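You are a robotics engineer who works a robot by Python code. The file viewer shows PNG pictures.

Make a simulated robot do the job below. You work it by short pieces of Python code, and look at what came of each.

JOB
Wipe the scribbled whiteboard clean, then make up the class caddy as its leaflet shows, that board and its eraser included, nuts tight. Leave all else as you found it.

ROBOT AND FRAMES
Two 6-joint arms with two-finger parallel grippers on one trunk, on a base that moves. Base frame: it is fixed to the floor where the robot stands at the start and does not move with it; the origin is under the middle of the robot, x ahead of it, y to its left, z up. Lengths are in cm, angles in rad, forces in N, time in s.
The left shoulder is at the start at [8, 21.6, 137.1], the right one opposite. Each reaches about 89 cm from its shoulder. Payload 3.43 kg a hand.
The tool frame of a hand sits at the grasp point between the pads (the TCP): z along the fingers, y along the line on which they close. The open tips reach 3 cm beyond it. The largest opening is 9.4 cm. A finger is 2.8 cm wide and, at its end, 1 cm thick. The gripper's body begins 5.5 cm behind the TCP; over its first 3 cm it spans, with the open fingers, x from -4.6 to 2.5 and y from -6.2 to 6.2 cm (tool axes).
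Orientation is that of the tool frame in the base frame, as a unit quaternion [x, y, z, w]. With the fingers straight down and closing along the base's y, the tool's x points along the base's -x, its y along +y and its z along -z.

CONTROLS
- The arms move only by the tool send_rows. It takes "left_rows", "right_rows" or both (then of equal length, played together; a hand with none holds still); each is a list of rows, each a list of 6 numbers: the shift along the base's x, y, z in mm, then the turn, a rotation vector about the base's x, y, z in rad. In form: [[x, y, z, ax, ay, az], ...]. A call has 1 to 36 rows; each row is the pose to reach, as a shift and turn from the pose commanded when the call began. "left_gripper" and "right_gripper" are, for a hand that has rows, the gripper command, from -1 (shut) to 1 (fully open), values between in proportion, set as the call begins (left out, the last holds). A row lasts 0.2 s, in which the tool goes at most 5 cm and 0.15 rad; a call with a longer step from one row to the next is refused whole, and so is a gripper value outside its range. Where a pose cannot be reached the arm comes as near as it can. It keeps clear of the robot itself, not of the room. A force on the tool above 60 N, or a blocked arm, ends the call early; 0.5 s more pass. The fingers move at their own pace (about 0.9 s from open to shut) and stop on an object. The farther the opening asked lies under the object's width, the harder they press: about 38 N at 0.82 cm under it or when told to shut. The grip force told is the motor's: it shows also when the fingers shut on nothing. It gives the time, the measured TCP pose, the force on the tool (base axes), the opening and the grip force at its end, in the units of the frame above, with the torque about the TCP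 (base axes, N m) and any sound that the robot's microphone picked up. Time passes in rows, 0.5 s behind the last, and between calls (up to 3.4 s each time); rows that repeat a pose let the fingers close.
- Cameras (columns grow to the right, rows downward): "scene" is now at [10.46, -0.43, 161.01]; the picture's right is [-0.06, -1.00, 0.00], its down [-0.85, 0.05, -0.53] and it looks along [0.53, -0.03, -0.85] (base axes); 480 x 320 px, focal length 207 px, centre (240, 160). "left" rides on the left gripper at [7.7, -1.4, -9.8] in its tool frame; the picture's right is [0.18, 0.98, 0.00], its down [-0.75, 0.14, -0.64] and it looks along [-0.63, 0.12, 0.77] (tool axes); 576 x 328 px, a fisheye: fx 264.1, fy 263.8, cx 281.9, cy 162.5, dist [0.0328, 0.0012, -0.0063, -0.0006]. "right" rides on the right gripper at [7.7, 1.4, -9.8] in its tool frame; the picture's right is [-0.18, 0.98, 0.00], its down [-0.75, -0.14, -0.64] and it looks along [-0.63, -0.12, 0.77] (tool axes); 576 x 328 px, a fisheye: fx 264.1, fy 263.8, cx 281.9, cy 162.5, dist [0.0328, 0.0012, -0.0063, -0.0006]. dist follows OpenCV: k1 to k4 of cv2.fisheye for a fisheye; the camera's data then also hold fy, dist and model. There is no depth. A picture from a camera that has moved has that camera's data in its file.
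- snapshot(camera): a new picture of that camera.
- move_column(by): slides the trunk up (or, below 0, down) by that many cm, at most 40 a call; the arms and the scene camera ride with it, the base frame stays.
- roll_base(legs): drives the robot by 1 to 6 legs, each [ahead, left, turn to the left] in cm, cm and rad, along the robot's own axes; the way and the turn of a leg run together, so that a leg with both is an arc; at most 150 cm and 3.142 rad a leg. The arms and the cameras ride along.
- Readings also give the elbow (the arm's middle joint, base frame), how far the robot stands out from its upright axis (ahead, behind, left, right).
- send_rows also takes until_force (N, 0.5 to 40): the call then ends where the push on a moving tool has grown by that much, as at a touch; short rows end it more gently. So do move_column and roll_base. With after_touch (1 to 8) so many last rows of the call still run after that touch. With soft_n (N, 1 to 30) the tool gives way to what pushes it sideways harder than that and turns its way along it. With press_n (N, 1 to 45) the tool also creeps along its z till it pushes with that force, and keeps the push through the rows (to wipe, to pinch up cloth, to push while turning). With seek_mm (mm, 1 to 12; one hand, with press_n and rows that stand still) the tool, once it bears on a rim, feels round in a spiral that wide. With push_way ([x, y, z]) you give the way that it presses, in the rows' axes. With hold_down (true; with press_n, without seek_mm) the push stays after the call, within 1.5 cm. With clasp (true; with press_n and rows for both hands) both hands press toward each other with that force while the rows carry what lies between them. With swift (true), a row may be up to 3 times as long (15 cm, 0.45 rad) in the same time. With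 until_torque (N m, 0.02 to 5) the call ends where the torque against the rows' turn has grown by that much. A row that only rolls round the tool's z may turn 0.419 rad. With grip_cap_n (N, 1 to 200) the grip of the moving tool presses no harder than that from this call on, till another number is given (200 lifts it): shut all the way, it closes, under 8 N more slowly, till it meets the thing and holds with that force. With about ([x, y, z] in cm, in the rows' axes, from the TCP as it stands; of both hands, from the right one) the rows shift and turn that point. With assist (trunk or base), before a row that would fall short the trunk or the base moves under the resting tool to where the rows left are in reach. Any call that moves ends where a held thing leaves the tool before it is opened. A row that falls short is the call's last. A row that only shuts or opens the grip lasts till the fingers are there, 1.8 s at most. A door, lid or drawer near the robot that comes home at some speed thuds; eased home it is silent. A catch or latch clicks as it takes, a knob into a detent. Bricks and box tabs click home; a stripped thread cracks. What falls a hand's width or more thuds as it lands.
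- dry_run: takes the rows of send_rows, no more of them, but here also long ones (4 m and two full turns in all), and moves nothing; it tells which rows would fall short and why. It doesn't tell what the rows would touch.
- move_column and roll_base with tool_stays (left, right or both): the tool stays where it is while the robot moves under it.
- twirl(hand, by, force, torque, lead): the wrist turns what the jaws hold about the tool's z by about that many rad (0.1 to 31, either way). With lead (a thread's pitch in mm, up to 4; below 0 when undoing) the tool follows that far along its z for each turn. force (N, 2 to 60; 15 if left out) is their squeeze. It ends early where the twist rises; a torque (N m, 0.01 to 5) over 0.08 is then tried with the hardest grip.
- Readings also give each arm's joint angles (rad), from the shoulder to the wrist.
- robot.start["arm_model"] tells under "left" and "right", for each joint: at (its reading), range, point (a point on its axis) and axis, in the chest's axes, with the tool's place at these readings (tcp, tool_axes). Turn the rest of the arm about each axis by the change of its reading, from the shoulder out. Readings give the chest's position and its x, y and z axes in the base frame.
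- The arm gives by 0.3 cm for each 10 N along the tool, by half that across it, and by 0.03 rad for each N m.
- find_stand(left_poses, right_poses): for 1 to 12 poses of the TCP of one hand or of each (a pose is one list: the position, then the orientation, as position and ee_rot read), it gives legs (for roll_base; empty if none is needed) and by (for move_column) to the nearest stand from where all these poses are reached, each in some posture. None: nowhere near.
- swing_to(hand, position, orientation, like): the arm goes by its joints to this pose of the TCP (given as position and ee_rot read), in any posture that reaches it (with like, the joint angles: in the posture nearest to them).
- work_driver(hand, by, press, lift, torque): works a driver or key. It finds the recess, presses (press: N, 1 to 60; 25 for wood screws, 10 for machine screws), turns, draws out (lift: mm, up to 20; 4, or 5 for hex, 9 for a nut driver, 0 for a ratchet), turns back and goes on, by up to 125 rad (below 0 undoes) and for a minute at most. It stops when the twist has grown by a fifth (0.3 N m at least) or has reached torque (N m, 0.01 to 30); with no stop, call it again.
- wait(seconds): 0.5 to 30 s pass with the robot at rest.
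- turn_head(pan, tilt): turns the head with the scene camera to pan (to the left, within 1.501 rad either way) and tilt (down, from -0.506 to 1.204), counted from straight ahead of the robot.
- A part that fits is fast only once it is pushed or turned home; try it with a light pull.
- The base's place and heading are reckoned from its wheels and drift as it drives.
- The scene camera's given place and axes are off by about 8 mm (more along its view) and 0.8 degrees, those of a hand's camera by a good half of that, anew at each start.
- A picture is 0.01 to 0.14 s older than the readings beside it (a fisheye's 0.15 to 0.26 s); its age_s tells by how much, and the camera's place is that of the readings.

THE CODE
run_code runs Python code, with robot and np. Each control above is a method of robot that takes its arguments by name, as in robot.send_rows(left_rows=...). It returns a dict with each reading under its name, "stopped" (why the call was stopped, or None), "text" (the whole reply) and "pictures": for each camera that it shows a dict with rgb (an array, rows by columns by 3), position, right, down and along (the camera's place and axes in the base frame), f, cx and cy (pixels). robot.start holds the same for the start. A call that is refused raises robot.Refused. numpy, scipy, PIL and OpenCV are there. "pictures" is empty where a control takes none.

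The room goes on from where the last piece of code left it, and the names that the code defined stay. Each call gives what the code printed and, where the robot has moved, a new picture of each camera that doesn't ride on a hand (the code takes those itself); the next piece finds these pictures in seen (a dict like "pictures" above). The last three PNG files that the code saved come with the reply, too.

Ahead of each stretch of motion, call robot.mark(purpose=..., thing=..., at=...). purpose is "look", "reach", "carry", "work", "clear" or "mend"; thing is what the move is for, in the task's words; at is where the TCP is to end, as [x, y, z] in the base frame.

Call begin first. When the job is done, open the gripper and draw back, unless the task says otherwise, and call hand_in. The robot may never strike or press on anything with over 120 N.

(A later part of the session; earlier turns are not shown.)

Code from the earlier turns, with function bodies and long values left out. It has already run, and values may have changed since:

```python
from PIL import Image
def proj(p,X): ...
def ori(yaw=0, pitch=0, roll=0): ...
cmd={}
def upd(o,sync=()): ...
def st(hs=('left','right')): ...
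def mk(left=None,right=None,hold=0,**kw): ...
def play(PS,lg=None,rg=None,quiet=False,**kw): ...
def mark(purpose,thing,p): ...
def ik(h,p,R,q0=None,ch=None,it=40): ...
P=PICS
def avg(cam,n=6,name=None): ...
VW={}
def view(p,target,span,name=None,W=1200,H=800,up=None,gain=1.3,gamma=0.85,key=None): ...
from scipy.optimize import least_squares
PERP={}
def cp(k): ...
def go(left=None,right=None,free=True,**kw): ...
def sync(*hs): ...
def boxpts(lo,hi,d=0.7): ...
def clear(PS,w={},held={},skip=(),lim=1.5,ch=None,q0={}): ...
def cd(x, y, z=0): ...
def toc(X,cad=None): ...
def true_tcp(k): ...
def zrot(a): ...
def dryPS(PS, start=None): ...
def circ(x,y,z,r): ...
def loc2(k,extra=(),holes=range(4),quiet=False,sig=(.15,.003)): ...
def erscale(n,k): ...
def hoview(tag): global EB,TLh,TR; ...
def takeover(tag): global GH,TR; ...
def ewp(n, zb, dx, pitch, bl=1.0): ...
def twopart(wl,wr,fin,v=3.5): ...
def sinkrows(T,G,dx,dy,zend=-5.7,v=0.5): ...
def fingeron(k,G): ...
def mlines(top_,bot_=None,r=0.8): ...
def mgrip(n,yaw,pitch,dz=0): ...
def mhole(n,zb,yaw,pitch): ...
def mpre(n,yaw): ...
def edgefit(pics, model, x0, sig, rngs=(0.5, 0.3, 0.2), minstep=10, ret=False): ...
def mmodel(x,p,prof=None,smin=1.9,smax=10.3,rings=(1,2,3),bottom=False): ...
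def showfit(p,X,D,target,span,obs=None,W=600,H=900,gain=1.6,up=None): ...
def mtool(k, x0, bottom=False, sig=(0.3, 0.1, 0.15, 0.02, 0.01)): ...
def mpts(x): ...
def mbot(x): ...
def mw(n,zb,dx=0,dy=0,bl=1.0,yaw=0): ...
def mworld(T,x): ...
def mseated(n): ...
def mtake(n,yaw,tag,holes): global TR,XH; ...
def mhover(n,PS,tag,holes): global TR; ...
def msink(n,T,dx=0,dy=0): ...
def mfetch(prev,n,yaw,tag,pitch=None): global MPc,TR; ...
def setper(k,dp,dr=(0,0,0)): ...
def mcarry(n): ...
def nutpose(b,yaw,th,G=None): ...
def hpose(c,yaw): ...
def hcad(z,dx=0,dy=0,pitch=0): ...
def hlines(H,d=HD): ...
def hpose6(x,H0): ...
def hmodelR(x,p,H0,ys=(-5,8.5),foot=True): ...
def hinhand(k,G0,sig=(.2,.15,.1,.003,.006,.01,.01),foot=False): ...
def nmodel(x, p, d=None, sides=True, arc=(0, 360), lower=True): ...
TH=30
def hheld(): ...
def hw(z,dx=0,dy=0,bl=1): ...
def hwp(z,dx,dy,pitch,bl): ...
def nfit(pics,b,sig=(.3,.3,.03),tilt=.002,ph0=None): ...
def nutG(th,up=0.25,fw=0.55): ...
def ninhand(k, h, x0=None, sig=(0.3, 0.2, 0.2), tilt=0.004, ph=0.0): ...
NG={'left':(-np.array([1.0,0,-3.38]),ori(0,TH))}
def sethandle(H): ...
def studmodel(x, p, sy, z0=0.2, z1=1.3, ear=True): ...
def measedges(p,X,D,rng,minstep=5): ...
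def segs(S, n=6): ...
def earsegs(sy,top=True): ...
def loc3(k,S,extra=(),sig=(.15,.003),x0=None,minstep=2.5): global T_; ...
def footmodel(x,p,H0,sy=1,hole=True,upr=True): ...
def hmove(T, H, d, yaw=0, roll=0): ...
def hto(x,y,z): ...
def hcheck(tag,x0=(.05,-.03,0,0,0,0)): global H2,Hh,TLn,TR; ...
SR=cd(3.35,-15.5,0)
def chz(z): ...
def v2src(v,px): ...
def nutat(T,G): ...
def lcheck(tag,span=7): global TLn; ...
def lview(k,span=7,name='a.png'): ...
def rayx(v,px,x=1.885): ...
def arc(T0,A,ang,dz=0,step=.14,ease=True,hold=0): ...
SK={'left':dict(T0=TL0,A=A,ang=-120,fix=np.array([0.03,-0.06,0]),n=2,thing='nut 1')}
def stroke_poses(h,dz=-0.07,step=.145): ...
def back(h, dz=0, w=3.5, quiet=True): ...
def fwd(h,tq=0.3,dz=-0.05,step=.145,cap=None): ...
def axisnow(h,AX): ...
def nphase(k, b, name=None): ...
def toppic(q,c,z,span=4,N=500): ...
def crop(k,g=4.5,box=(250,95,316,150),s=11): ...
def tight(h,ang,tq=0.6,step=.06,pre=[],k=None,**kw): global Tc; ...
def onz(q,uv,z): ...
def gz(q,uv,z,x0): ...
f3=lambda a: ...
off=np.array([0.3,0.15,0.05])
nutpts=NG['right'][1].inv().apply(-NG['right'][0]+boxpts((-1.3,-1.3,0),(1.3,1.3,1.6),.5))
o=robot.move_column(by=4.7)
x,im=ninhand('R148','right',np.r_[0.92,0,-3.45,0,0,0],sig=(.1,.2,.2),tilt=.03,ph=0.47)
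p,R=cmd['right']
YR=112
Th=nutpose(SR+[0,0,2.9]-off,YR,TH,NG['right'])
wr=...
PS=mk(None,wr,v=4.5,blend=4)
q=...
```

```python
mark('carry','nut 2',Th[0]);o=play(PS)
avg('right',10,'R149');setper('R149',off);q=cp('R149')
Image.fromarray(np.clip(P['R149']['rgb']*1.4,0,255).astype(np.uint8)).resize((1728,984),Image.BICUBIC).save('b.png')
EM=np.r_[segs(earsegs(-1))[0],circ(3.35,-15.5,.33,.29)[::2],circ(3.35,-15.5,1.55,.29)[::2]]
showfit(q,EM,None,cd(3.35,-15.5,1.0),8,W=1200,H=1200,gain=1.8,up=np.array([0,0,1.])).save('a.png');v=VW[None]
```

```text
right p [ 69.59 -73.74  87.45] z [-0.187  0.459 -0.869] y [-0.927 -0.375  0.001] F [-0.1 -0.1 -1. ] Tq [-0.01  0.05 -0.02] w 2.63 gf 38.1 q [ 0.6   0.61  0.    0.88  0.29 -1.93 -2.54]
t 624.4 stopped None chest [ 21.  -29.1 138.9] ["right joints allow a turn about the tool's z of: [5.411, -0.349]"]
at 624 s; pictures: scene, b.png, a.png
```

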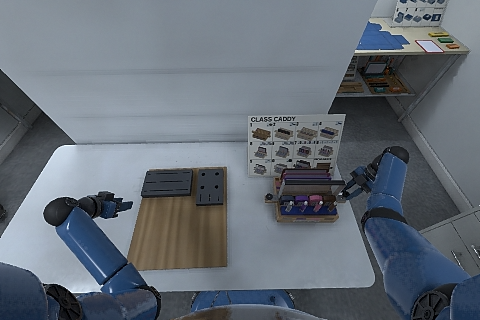

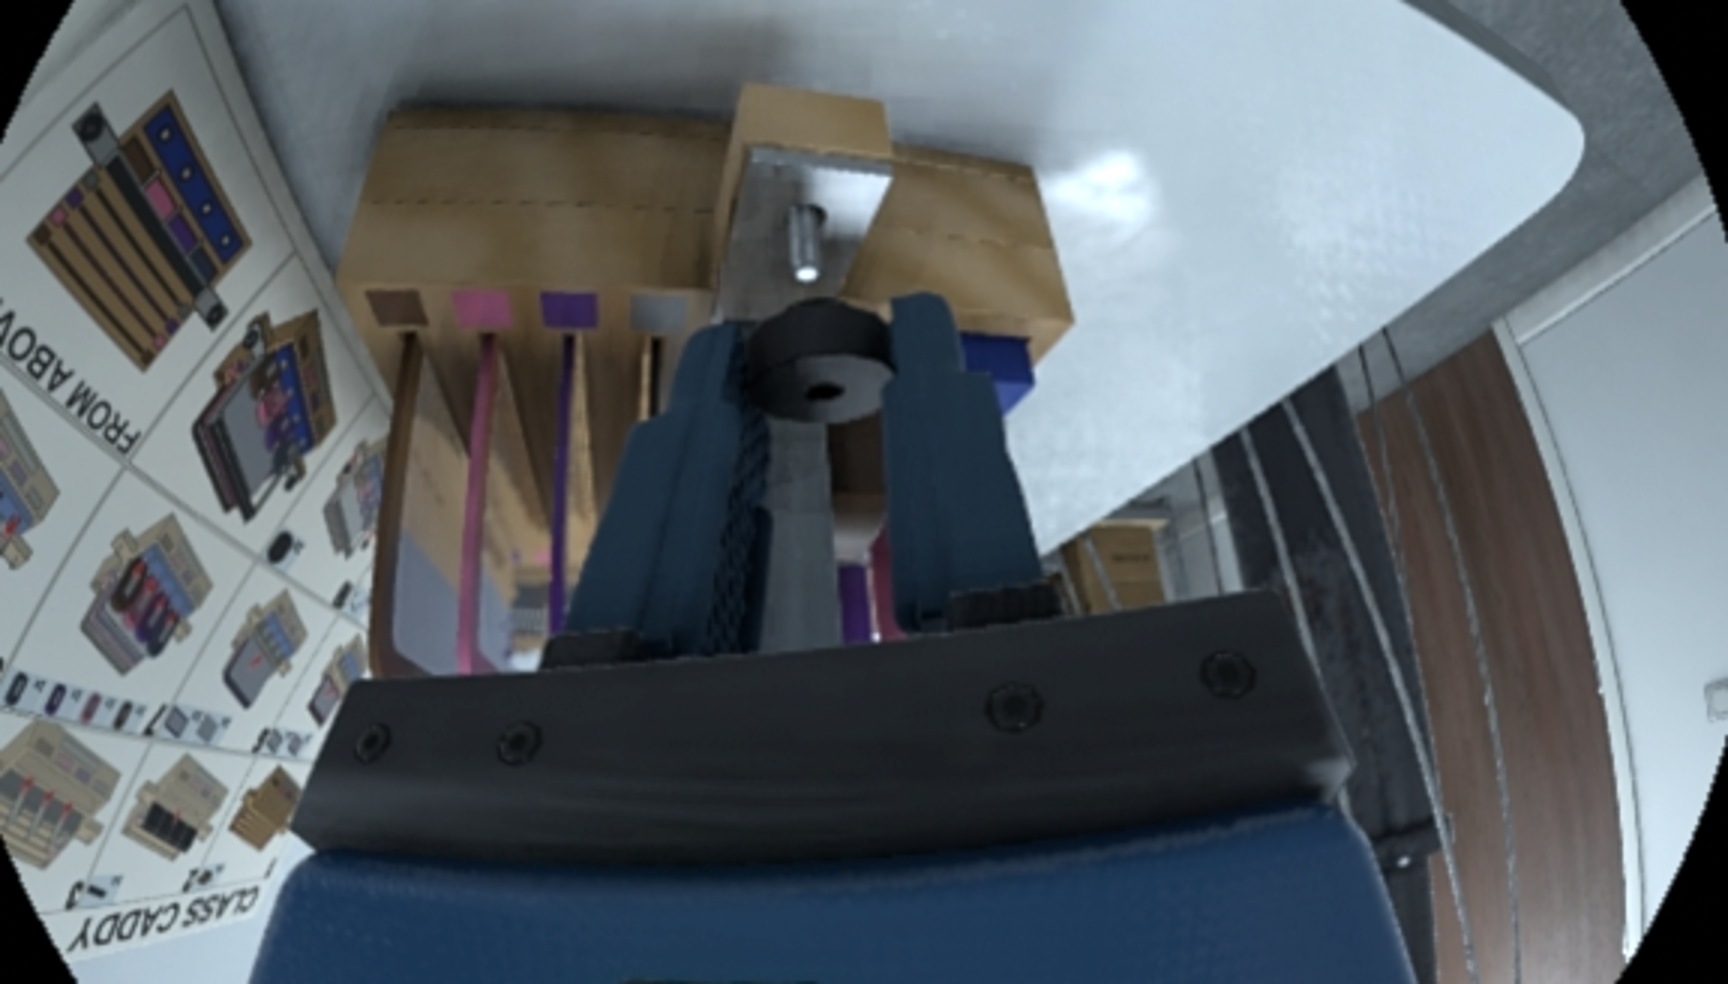

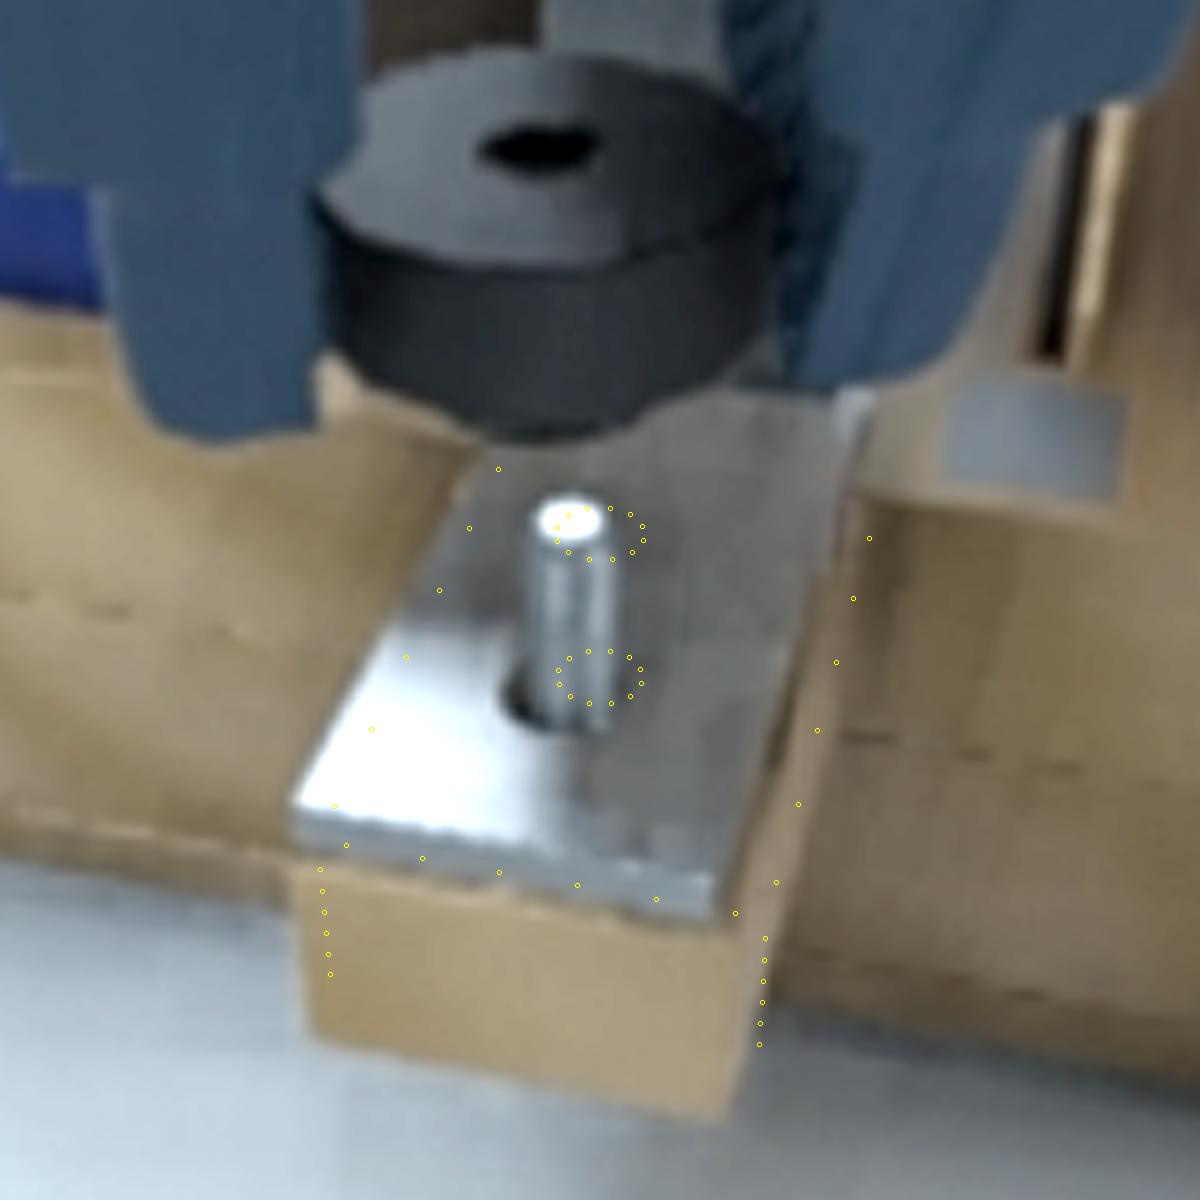

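```python
loc=[((1.855,-17.135,-.03),(290,860)),((4.84,-17.135,-.03),(742,935)),((1.855,-17.135,-1.67),(312,1038)),((4.84,-17.135,-1.67),(722,1120)),((3.35,-15.5,.33),(575,703))]
ex=[(cd(*a),v2src(v,b),0.5) for a,b in loc];tipuv=v2src(v,(570,520))
T=loc2('R149',holes=(),sig=(.3,.003));print('leaflet only',T[0]);q=cp('R149')
# position from the local features with that orientation
def locfit(q,ex):
    f=lambda d:np.concatenate([proj(q,a+d)[0]-b for a,b,_ in ex]);r=least_squares(f,np.zeros(3));print('caddy shift',r.x.round(2),'res',r.fun.round(1));return r.x
d=locfit(q,ex)
r=least_squares(lambda x:proj(q,cd(3.35,-15.5,x[0])+d)[0]-tipuv,[1.8]);print('tip z',r.x,r.fun)
Z=T[1]*NG['right'][1].inv();print('stud base in level tool',Z.inv().apply(SR+d+[0,0,.33]-T[0]).round(2),Z.as_rotvec())
x,im=ninhand('R149','right',np.r_[0.92,0,-3.45,0,0,0],sig=(.05,.2,.2),tilt=.004,ph=0.42)
showfit(q,np.r_[EM+d],None,cd(3.35,-15.5,1.0),8,W=1200,H=1200,gain=1.8,up=np.array([0,0,1.])).save('a.png')
```

```text
R149 pts 43 + 0 med 0.16 near res [] dpos [0.49 0.33 0.06] drot [0.003 0.001 0.   ]
leaflet only [ 69.973 -73.425  87.5  ]
caddy shift [ 0.01  0.11 -0.12] res [-0.1 -0.4  0.4 -0.9  0.3  0.4 -0.8  0.7  0.2  0.3]
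tip z [1.859] [-0.19   0.014]
stud base in level tool [ 0.95 -0.17 -6.04] [-0.     0.003  1.955]
edges [62] med 0.25
nut in hand [ 0.956  0.019 -3.417  0.001  0.002  0.455] [0.042 0.01  0.024 0.004 0.004 0.009] plan [ 0.88 -0.   -3.52]
at 624 s; pictures: a.png
```

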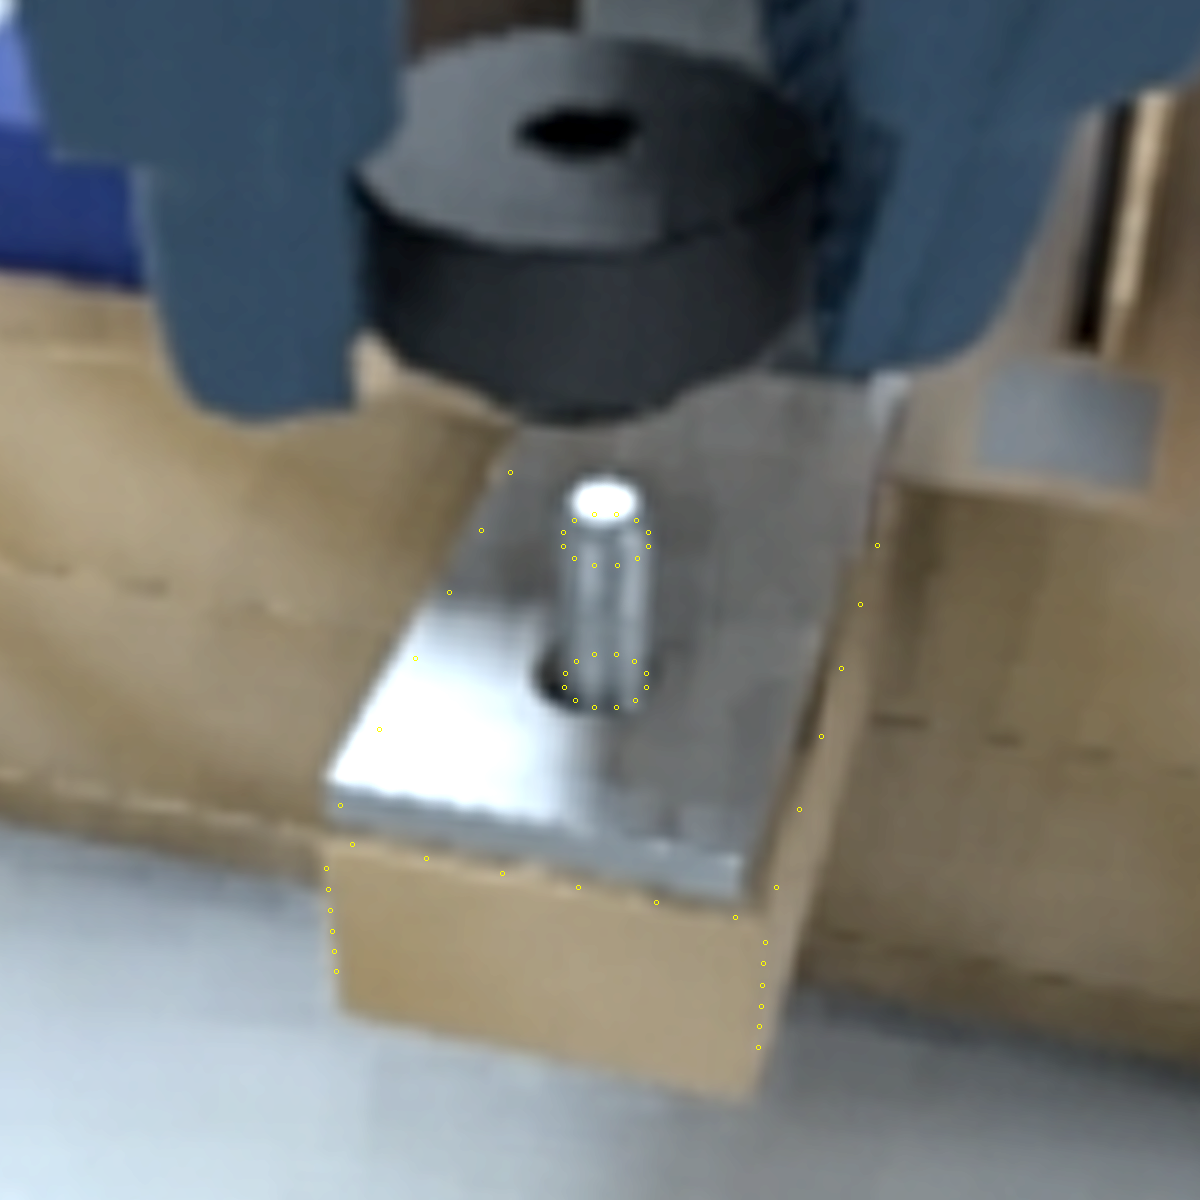

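```python
cmd['right']=T;dl=Z.apply([-0.04,-0.18,0]);dl[2]=0
wr=[(T[0]+dl+[0,0,-.6],T[1]),(T[0]+dl+[0,0,-2.45],T[1])]
mark('carry','nut 2',T[0]+dl+[0,0,-2.1])
o=go(None,wr,free=False,v=0.22,blend=.05,until_force=3.5)
def rview(k,span=8,name='a.png'):
    PERP[k]=np.zeros(6);q=cp(k);T=true_tcp(k);b=nutat(T,NG['right']);v=view(q,b,span,W=1200,H=1200,gain=1.8,up=np.array([0,0,1.]),key='rv');Image.fromarray(v['rgb']).save(name);return v
avg('right',10,'R150');v=rview('R150');setper('R150',(.45,.3,.05));T2=loc2('R150',holes=(),sig=(.3,.003));print('nut bottom',toc(nutat(T2,NG['right'])))
```

```text
right p [ 69.81 -73.44  86.33] z [-0.185  0.46  -0.869] y [-0.928 -0.373 -0.   ] F [-0.1  0.1  0.8] Tq [ 0.01  0.04 -0.03] w 2.63 gf 38.5 q [ 0.59  0.64  0.    0.8   0.28 -1.88 -2.55]
t 626.8 stopped stopped in row 9 (right hand): the force on the tool changed by as much as was asked; the commanded pose now lies on the row's line, as far along as the tool got chest [ 21.  -29.1 138.9] ["right joints allow a turn about the tool's z of: [5.411, -0.349]", "stopped in row 9 (right hand): the force on the tool changed by as much as was asked; the commanded pose now lies on the row's line, as far along as the tool got"]
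R150 pts 42 + 0 med 0.16 near res [] dpos [ 0.37  0.29 -0.07] drot [0.002 0.001 0.001]
nut bottom [[  3.577 -15.415   1.597]]
at 627 s; pictures: scene, a.png
```

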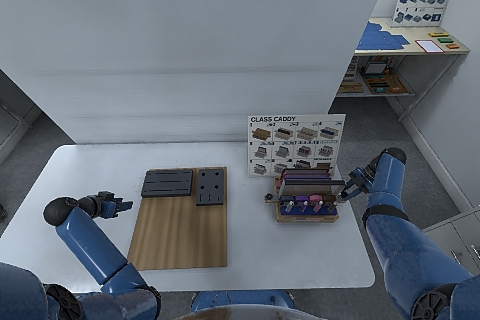

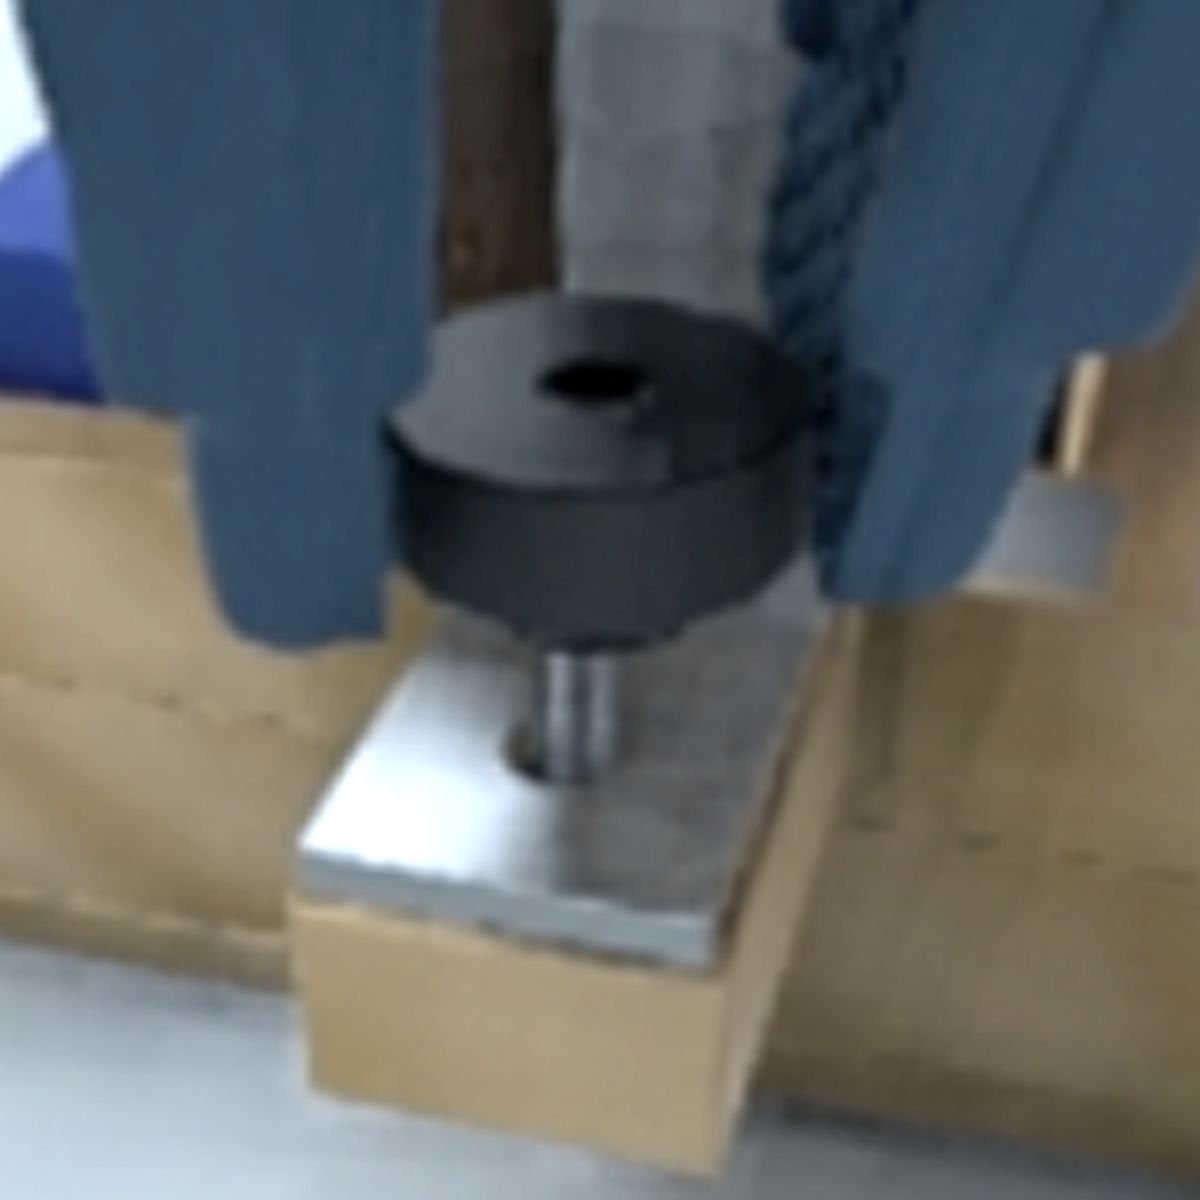

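```python
loc=[((1.855,-17.135,-.03),(287,903)),((4.84,-17.135,-.03),(727,983)),((1.855,-17.135,-1.67),(313,1088)),((4.84,-17.135,-1.67),(710,1176)),((3.35,-15.5,.33),(579,757))]
ex=[(cd(*a),v2src(v,b),0.5) for a,b in loc];q=cp('R150');d=locfit(q,ex)
Z=T2[1]*NG['right'][1].inv();sl=Z.inv().apply(SR+d+[0,0,.33]-T2[0]);print('stud base in level tool',sl.round(2))
cmd['right']=T2;dl=Z.apply([-0.02,0.14,0]);dl[2]=0
wr=[(T2[0]+dl+[0,0,.02],T2[1]),(T2[0]+dl+[0,0,-1.15],T2[1])]
mark('carry','nut 2',T2[0]+dl+[0,0,-.85])
o=go(None,wr,free=False,v=0.15,blend=.02,until_force=4)
avg('right',10,'R151');v=rview('R151');setper('R151',(.45,.3,.05));T3=loc2('R151',holes=(),sig=(.3,.003));print('nut bottom',toc(nutat(T3,NG['right'])))
```

```text
caddy shift [ 0.01  0.12 -0.11] res [-0.4 -0.5 -0.  -0.6  0.7  0.3 -1.1  0.9  0.8 -0.1]
stud base in level tool [ 1.04  0.15 -4.83]
right p [ 69.86 -73.71  86.36] z [-0.185  0.46  -0.869] y [-0.928 -0.373 -0.   ] F [-0.9  0.4  0.5] Tq [-0.01  0.    0.  ] w 2.63 gf 37.4 q [ 0.59  0.63  0.    0.81  0.28 -1.88 -2.55]
t 628.3 stopped stopped in row 5 (right hand): the force on the tool changed by as much as was asked; the commanded pose now lies on the row's line, as far along as the tool got chest [ 21.  -29.  138.9] ["right joints allow a turn about the tool's z of: [5.411, -0.349]", "stopped in row 5 (right hand): the force on the tool changed by as much as was asked; the commanded pose now lies on the row's line, as far along as the tool got"]
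R151 pts 42 + 0 med 0.15 near res [] dpos [ 0.43  0.26 -0.03] drot [ 0.001  0.001 -0.   ]
nut bottom [[  3.465 -15.438   1.605]]
at 628 s; pictures: scene, a.png
```

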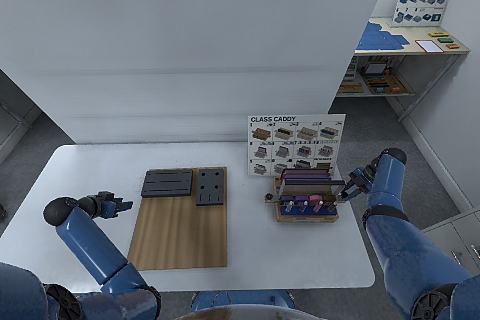

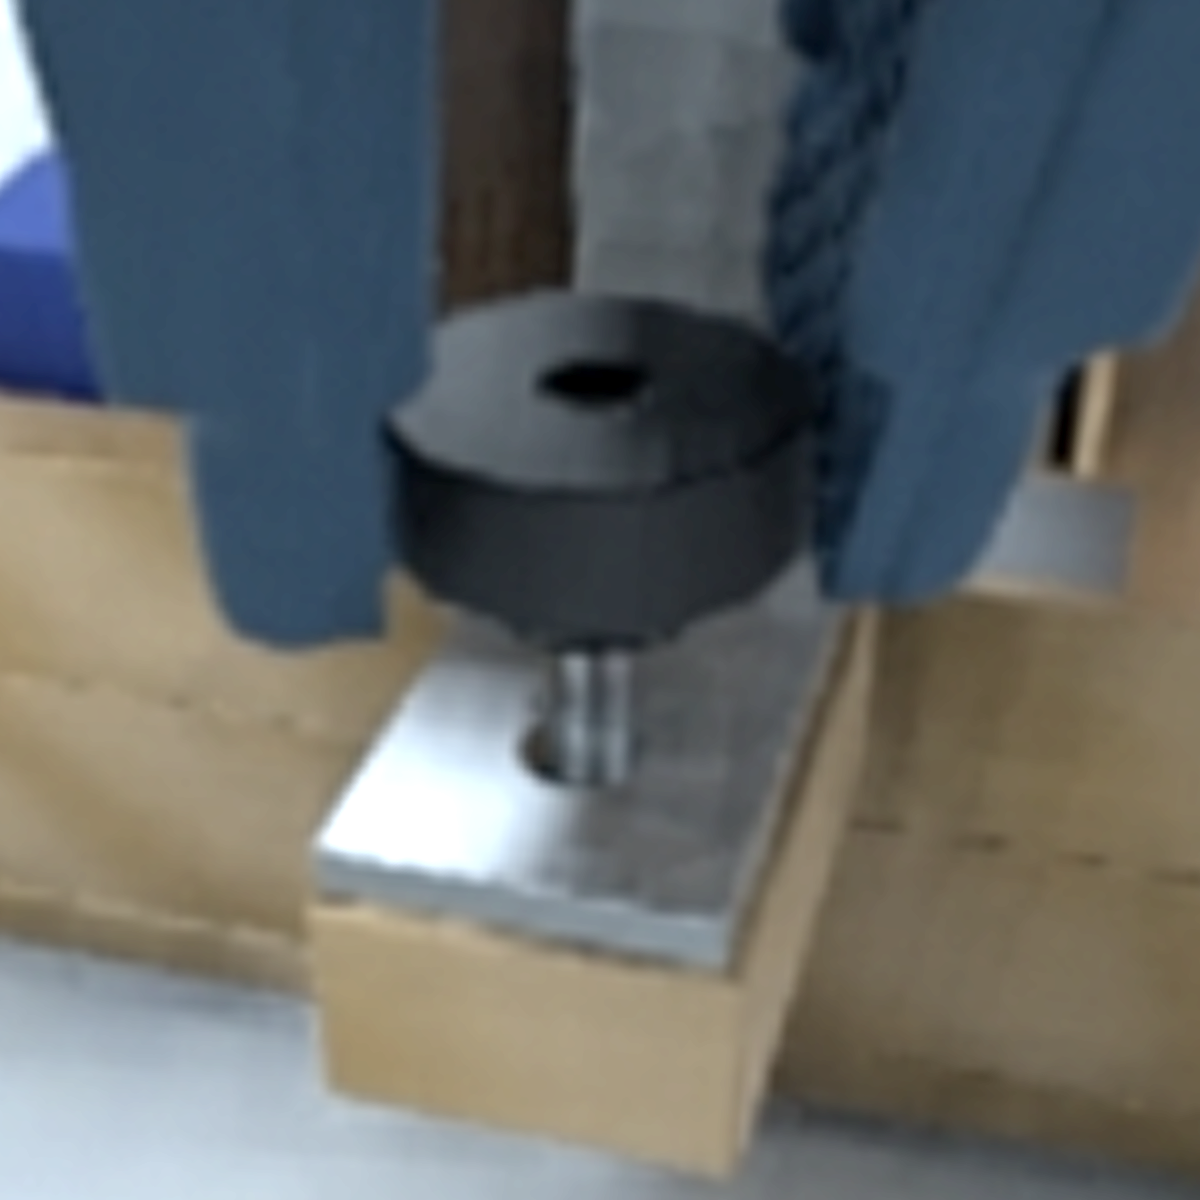

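```python
mark('carry','nut 2',cmd['right'][0]+[0,0,-.85])
o=play({'right':[cmd['right']]*3},press_n=5,seek_mm=2,push_way=[0,0,-1]);print(o['text'][-700:])
avg('right',10,'R152');v=rview('R152');setper('R152',(.45,.3,.05));T4=loc2('R152',holes=(),sig=(.3,.003));print('nut bottom',toc(nutat(T4,NG['right'])))
```

```text
right p [ 69.63 -73.43  85.46] z [-0.185  0.46  -0.869] y [-0.928 -0.373 -0.   ] F [-0.8  0.2  1.4] Tq [-0.03  0.05  0.01] w 2.63 gf 37.7 q [ 0.59  0.64  0.    0.76  0.28 -1.84 -2.56]
t 633.0 stopped stopped in row 3 (right hand): it sank and bears again, or is held from two sides; the commanded pose is now the measured one chest [ 21.  -29.  138.9] ['left_mean force: [-0.1, 0.05, -0.05]', 'right_mean force: [0.32, -0.05, 3.27]', "right joints allow a turn about the tool's z of: [5.411, -0.349]", 'the right tool went since the first touch: [-0.18, 0.06, -1.0]', 'stopped in row 3 (right hand): it sank and bears again, or is held from two sides; the commanded pose is now the measured one']
, 0.01, 0.01]
right_gripper_width: 2.63
right_grip_force: 37.7
right_joint angles: [0.59, 0.639, 0.0, 0.764, 0.279, -1.843, -2.557]
right_elbow: [80.58, -9.0, 112.24]
right joints allow a turn about the tool's z of: [5.411, -0.349]
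the right tool went since the first touch: [-0.18, 0.06, -1.0]
trunk travel left (down, up): [-72.1, 11.9]
robot x, y, heading: [35.64, -4.67, 0.794]
stands out: [59.9, 40.8, 53.4, 58.7]
chest position: [35.56, -4.44, 138.9]
chest axes: [[0.7022, 0.712, 0.0], [-0.712, 0.7022, -0.0001], [-0.0001, 0.0001, 1.0]]
head pan, tilt: [-0.002, 0.951]
stopped in row 3 (right hand): it sank and bears again, or is held from two sides; the commanded pose is now the measured one
R152 pts 40 + 0 med 0.19 near res [] dpos [ 0.4   0.3  -0.03] drot [0.001 0.001 0.001]
nut bottom [[  3.347 -15.341   0.596]]
at 633 s; pictures: scene, a.png
```

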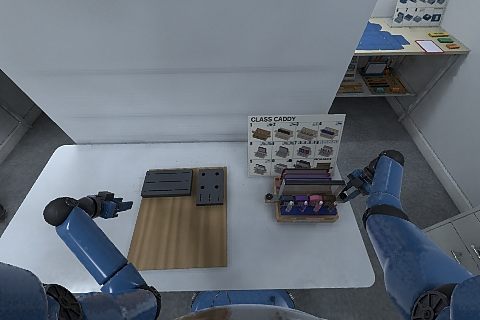

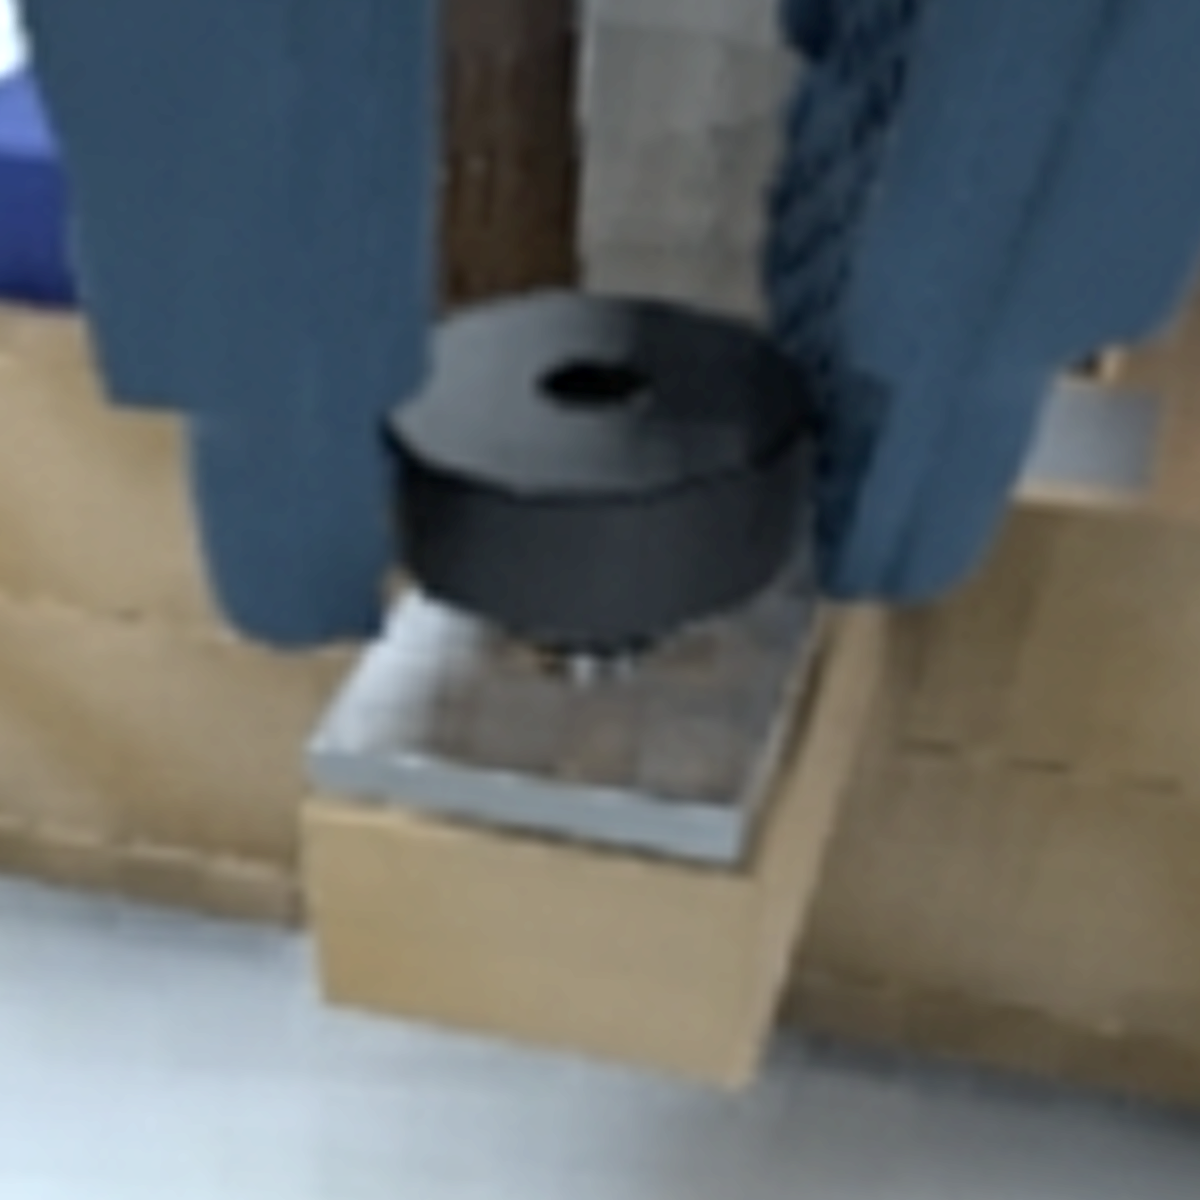

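```python
h='right';cmd[h]=T4;Z=T4[1]*NG[h][1].inv();A=T4[0]+Z.apply([0.9,-0.01,0]);print(np.degrees(Z.as_rotvec()))
T0=(T4[0]+[0,0,-.05],T4[1])
PS={h:arc(T0,A,-104,-0.04,step=.12,hold=2)}
clear(PS,skip=('earR','HfR'),lim=1.5);ok=dryPS(PS)
if ok:
    mark('work','nut 2',PS[h][-1][0]);o=play(PS,until_force=8)
    print({k:o[k] for k in o if 'mean' in k or 'torque' in k})
    avg('right',8,'R153');v=rview('R153',9)
```

```text
[ -0.085   0.235 112.027]
20 rows; near: {('right', 'fing', 'HupR'): (0.98, 17), ('right', 'fing', 'caddy'): (0.87, 17), ('right', 'fing', 'brown'): (1.48, 15), ('right', 'body', 'HupR'): (0.98, 17)} | IK trouble: [] | q end {'right': [0.62, 0.07, 0.0, 1.61, 0.38, -1.32, -0.82]}
dry: every row is in reach
right p [ 68.5  -72.88  85.27] z [ 0.496  0.07  -0.865] y [-0.137  0.991  0.001] F [ 1.4 -0.3  3.5] Tq [ 0.06 -0.01 -0.01] w 2.63 gf 38.1 q [ 0.64  0.06  0.    1.62  0.38 -1.32 -0.83]
t 637.1 stopped None chest [ 21.  -29.  138.9] ['left_mean force: [0.29, -0.21, -0.09]', 'right_mean force: [1.43, 1.55, 2.73]', "right joints allow a turn about the tool's z of: [3.84, -2.094]"]
{'left_mean force': [0.29, -0.21, -0.09], 'left_torque': [-0.02, 0.02, 0.01], 'right_mean force': [1.43, 1.55, 2.73], 'right_torque': [0.05, 0.04, -0.01]}
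at 637 s; pictures: scene, a.png
```

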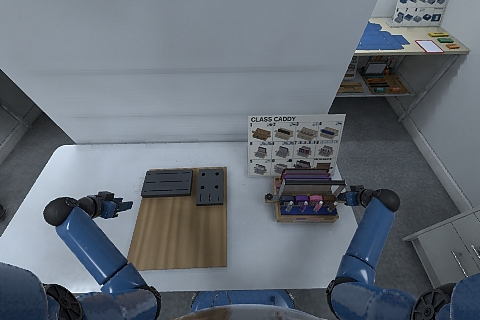

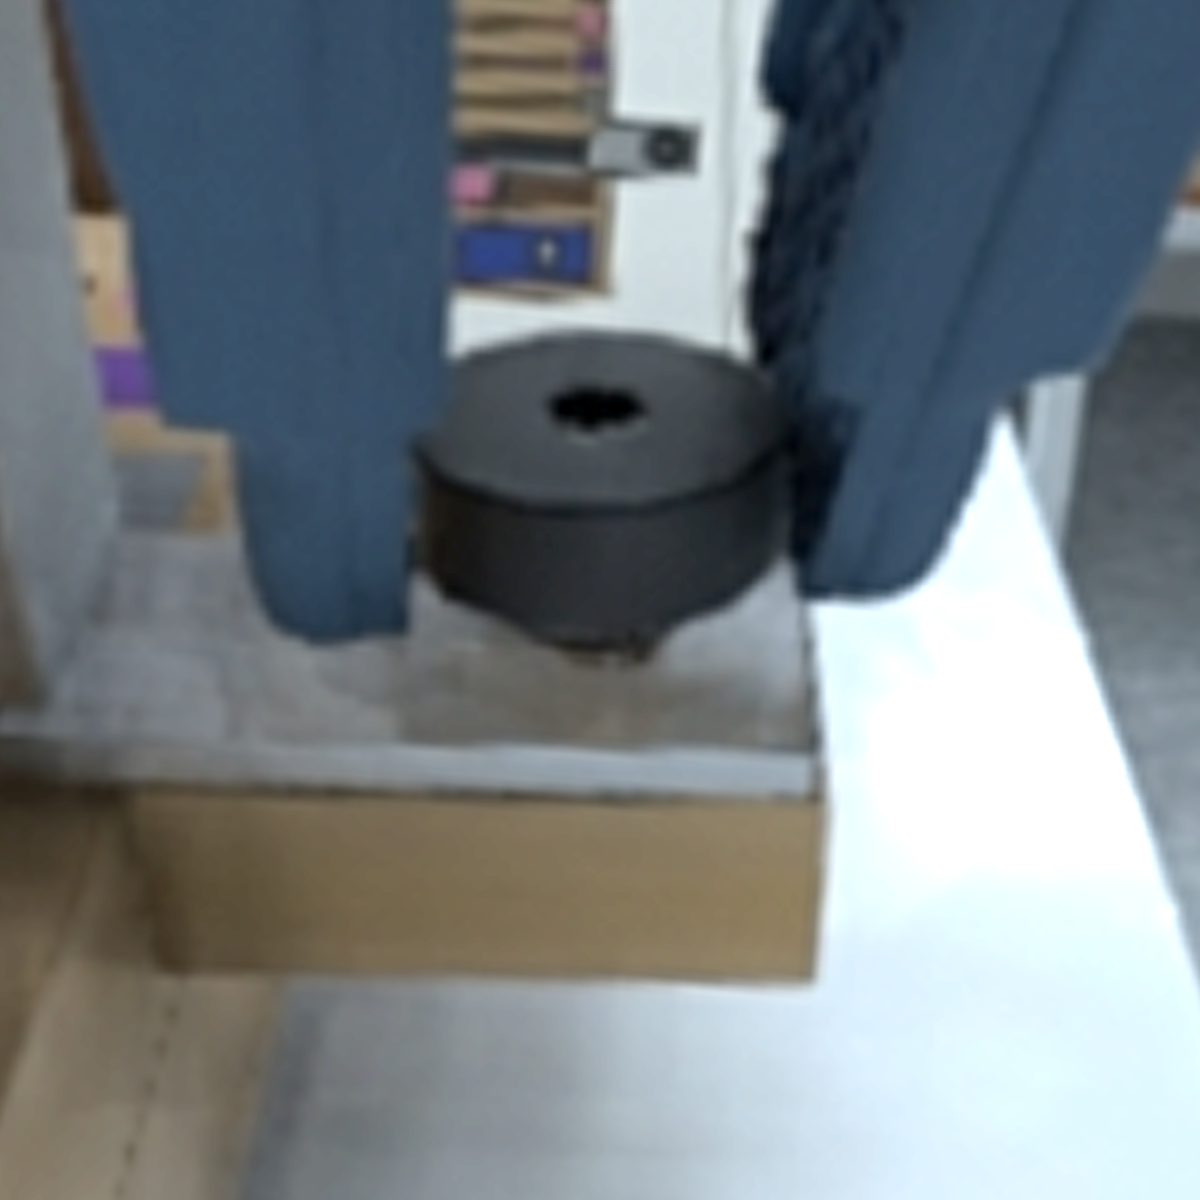

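```python
A=A+np.array([0.02,0,0]);p,R=cmd[h];Zb=zrot(120)
SK['right']=dict(T0=(A+Zb.apply(p+[0.02,0,0]-A)+[0,0,.2],Zb*R),A=A,ang=-120,fix=np.array([0.0,0,0]),n=1,thing='nut 2')
PS={h:arc(cmd[h],A,120,.2,step=.145)};clear(PS,w={h:3.5},skip=('earR','HfR'),lim=1.2);ok=dryPS(PS)
if ok:
    for i in range(4):
        o=back(h,0 if i==0 else -0.025)
        if o['stopped']: print(o['text']);break
        if i==0: avg('right',6,'R154');rview('R154',9,'b.png');st((h,))
        o=fwd(h,tq=0.5,dz=-0.05)
        if i==0: avg('right',6,'R155');rview('R155',9,'c.png')
        if o['stopped'] or np.linalg.norm(o['right_wrist_force'][:2])>6: break
    avg('right',8,'R156');v=rview('R156',9,'a.png')
```

```text
17 rows; near: {('right', 'fing', 'caddy'): (0.71, 0), ('right', 'fing', 'brown'): (1.05, 1), ('right', 'fing', 'HupR'): (0.57, 0)} | IK trouble: [] | q end {'right': [0.53, 0.74, 0.0, 0.58, 0.17, -1.81, -2.8]}
dry: every row is in reach
right p [ 69.83 -73.35  85.39] z [-0.31   0.389 -0.868] y [-0.787 -0.617  0.004] F [-0.2  0.1 -0.8] Tq [-0.   -0.03 -0.04] w 3.54 gf 0.1 q [ 0.54  0.72  0.    0.63  0.17 -1.83 -2.8 ]
t 641.6 stopped None chest [ 21.  -29.  138.9] ["right joints allow a turn about the tool's z of: [5.76, -0.175]"]
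2 turned -120 F [-0.8 -0.6  0.6] Tq [-0.01  0.03  0.  ] w 2.56 gf 37.8 other F [-0.3 -0.3  0.2] z 85.3 t 646.0 | stop: None []
3 turned -120 F [-0.3 -0.8  2. ] Tq [-0.05 -0.01  0.02] w 2.66 gf 37.8 other F [ 0.5 -0.2  0.1] z 85.34 t 654.8 | stop: None []
4 turned -120 F [ 1.7 -0.8  0.2] Tq [ 0.03 -0.03 -0.01] w 2.67 gf 38.3 other F [-0.3 -0.6  0.1] z 85.26 t 663.7 | stop: None []
5 turned -120 F [-1.1 -1.4 -0.8] Tq [-0.12  0.09  0.02] w 2.54 gf 38.2 other F [ 1.   1.5 -0.6] z 85.27 t 672.4 | stop: None []
at 672 s; pictures: scene, b.png, c.png, a.png
```

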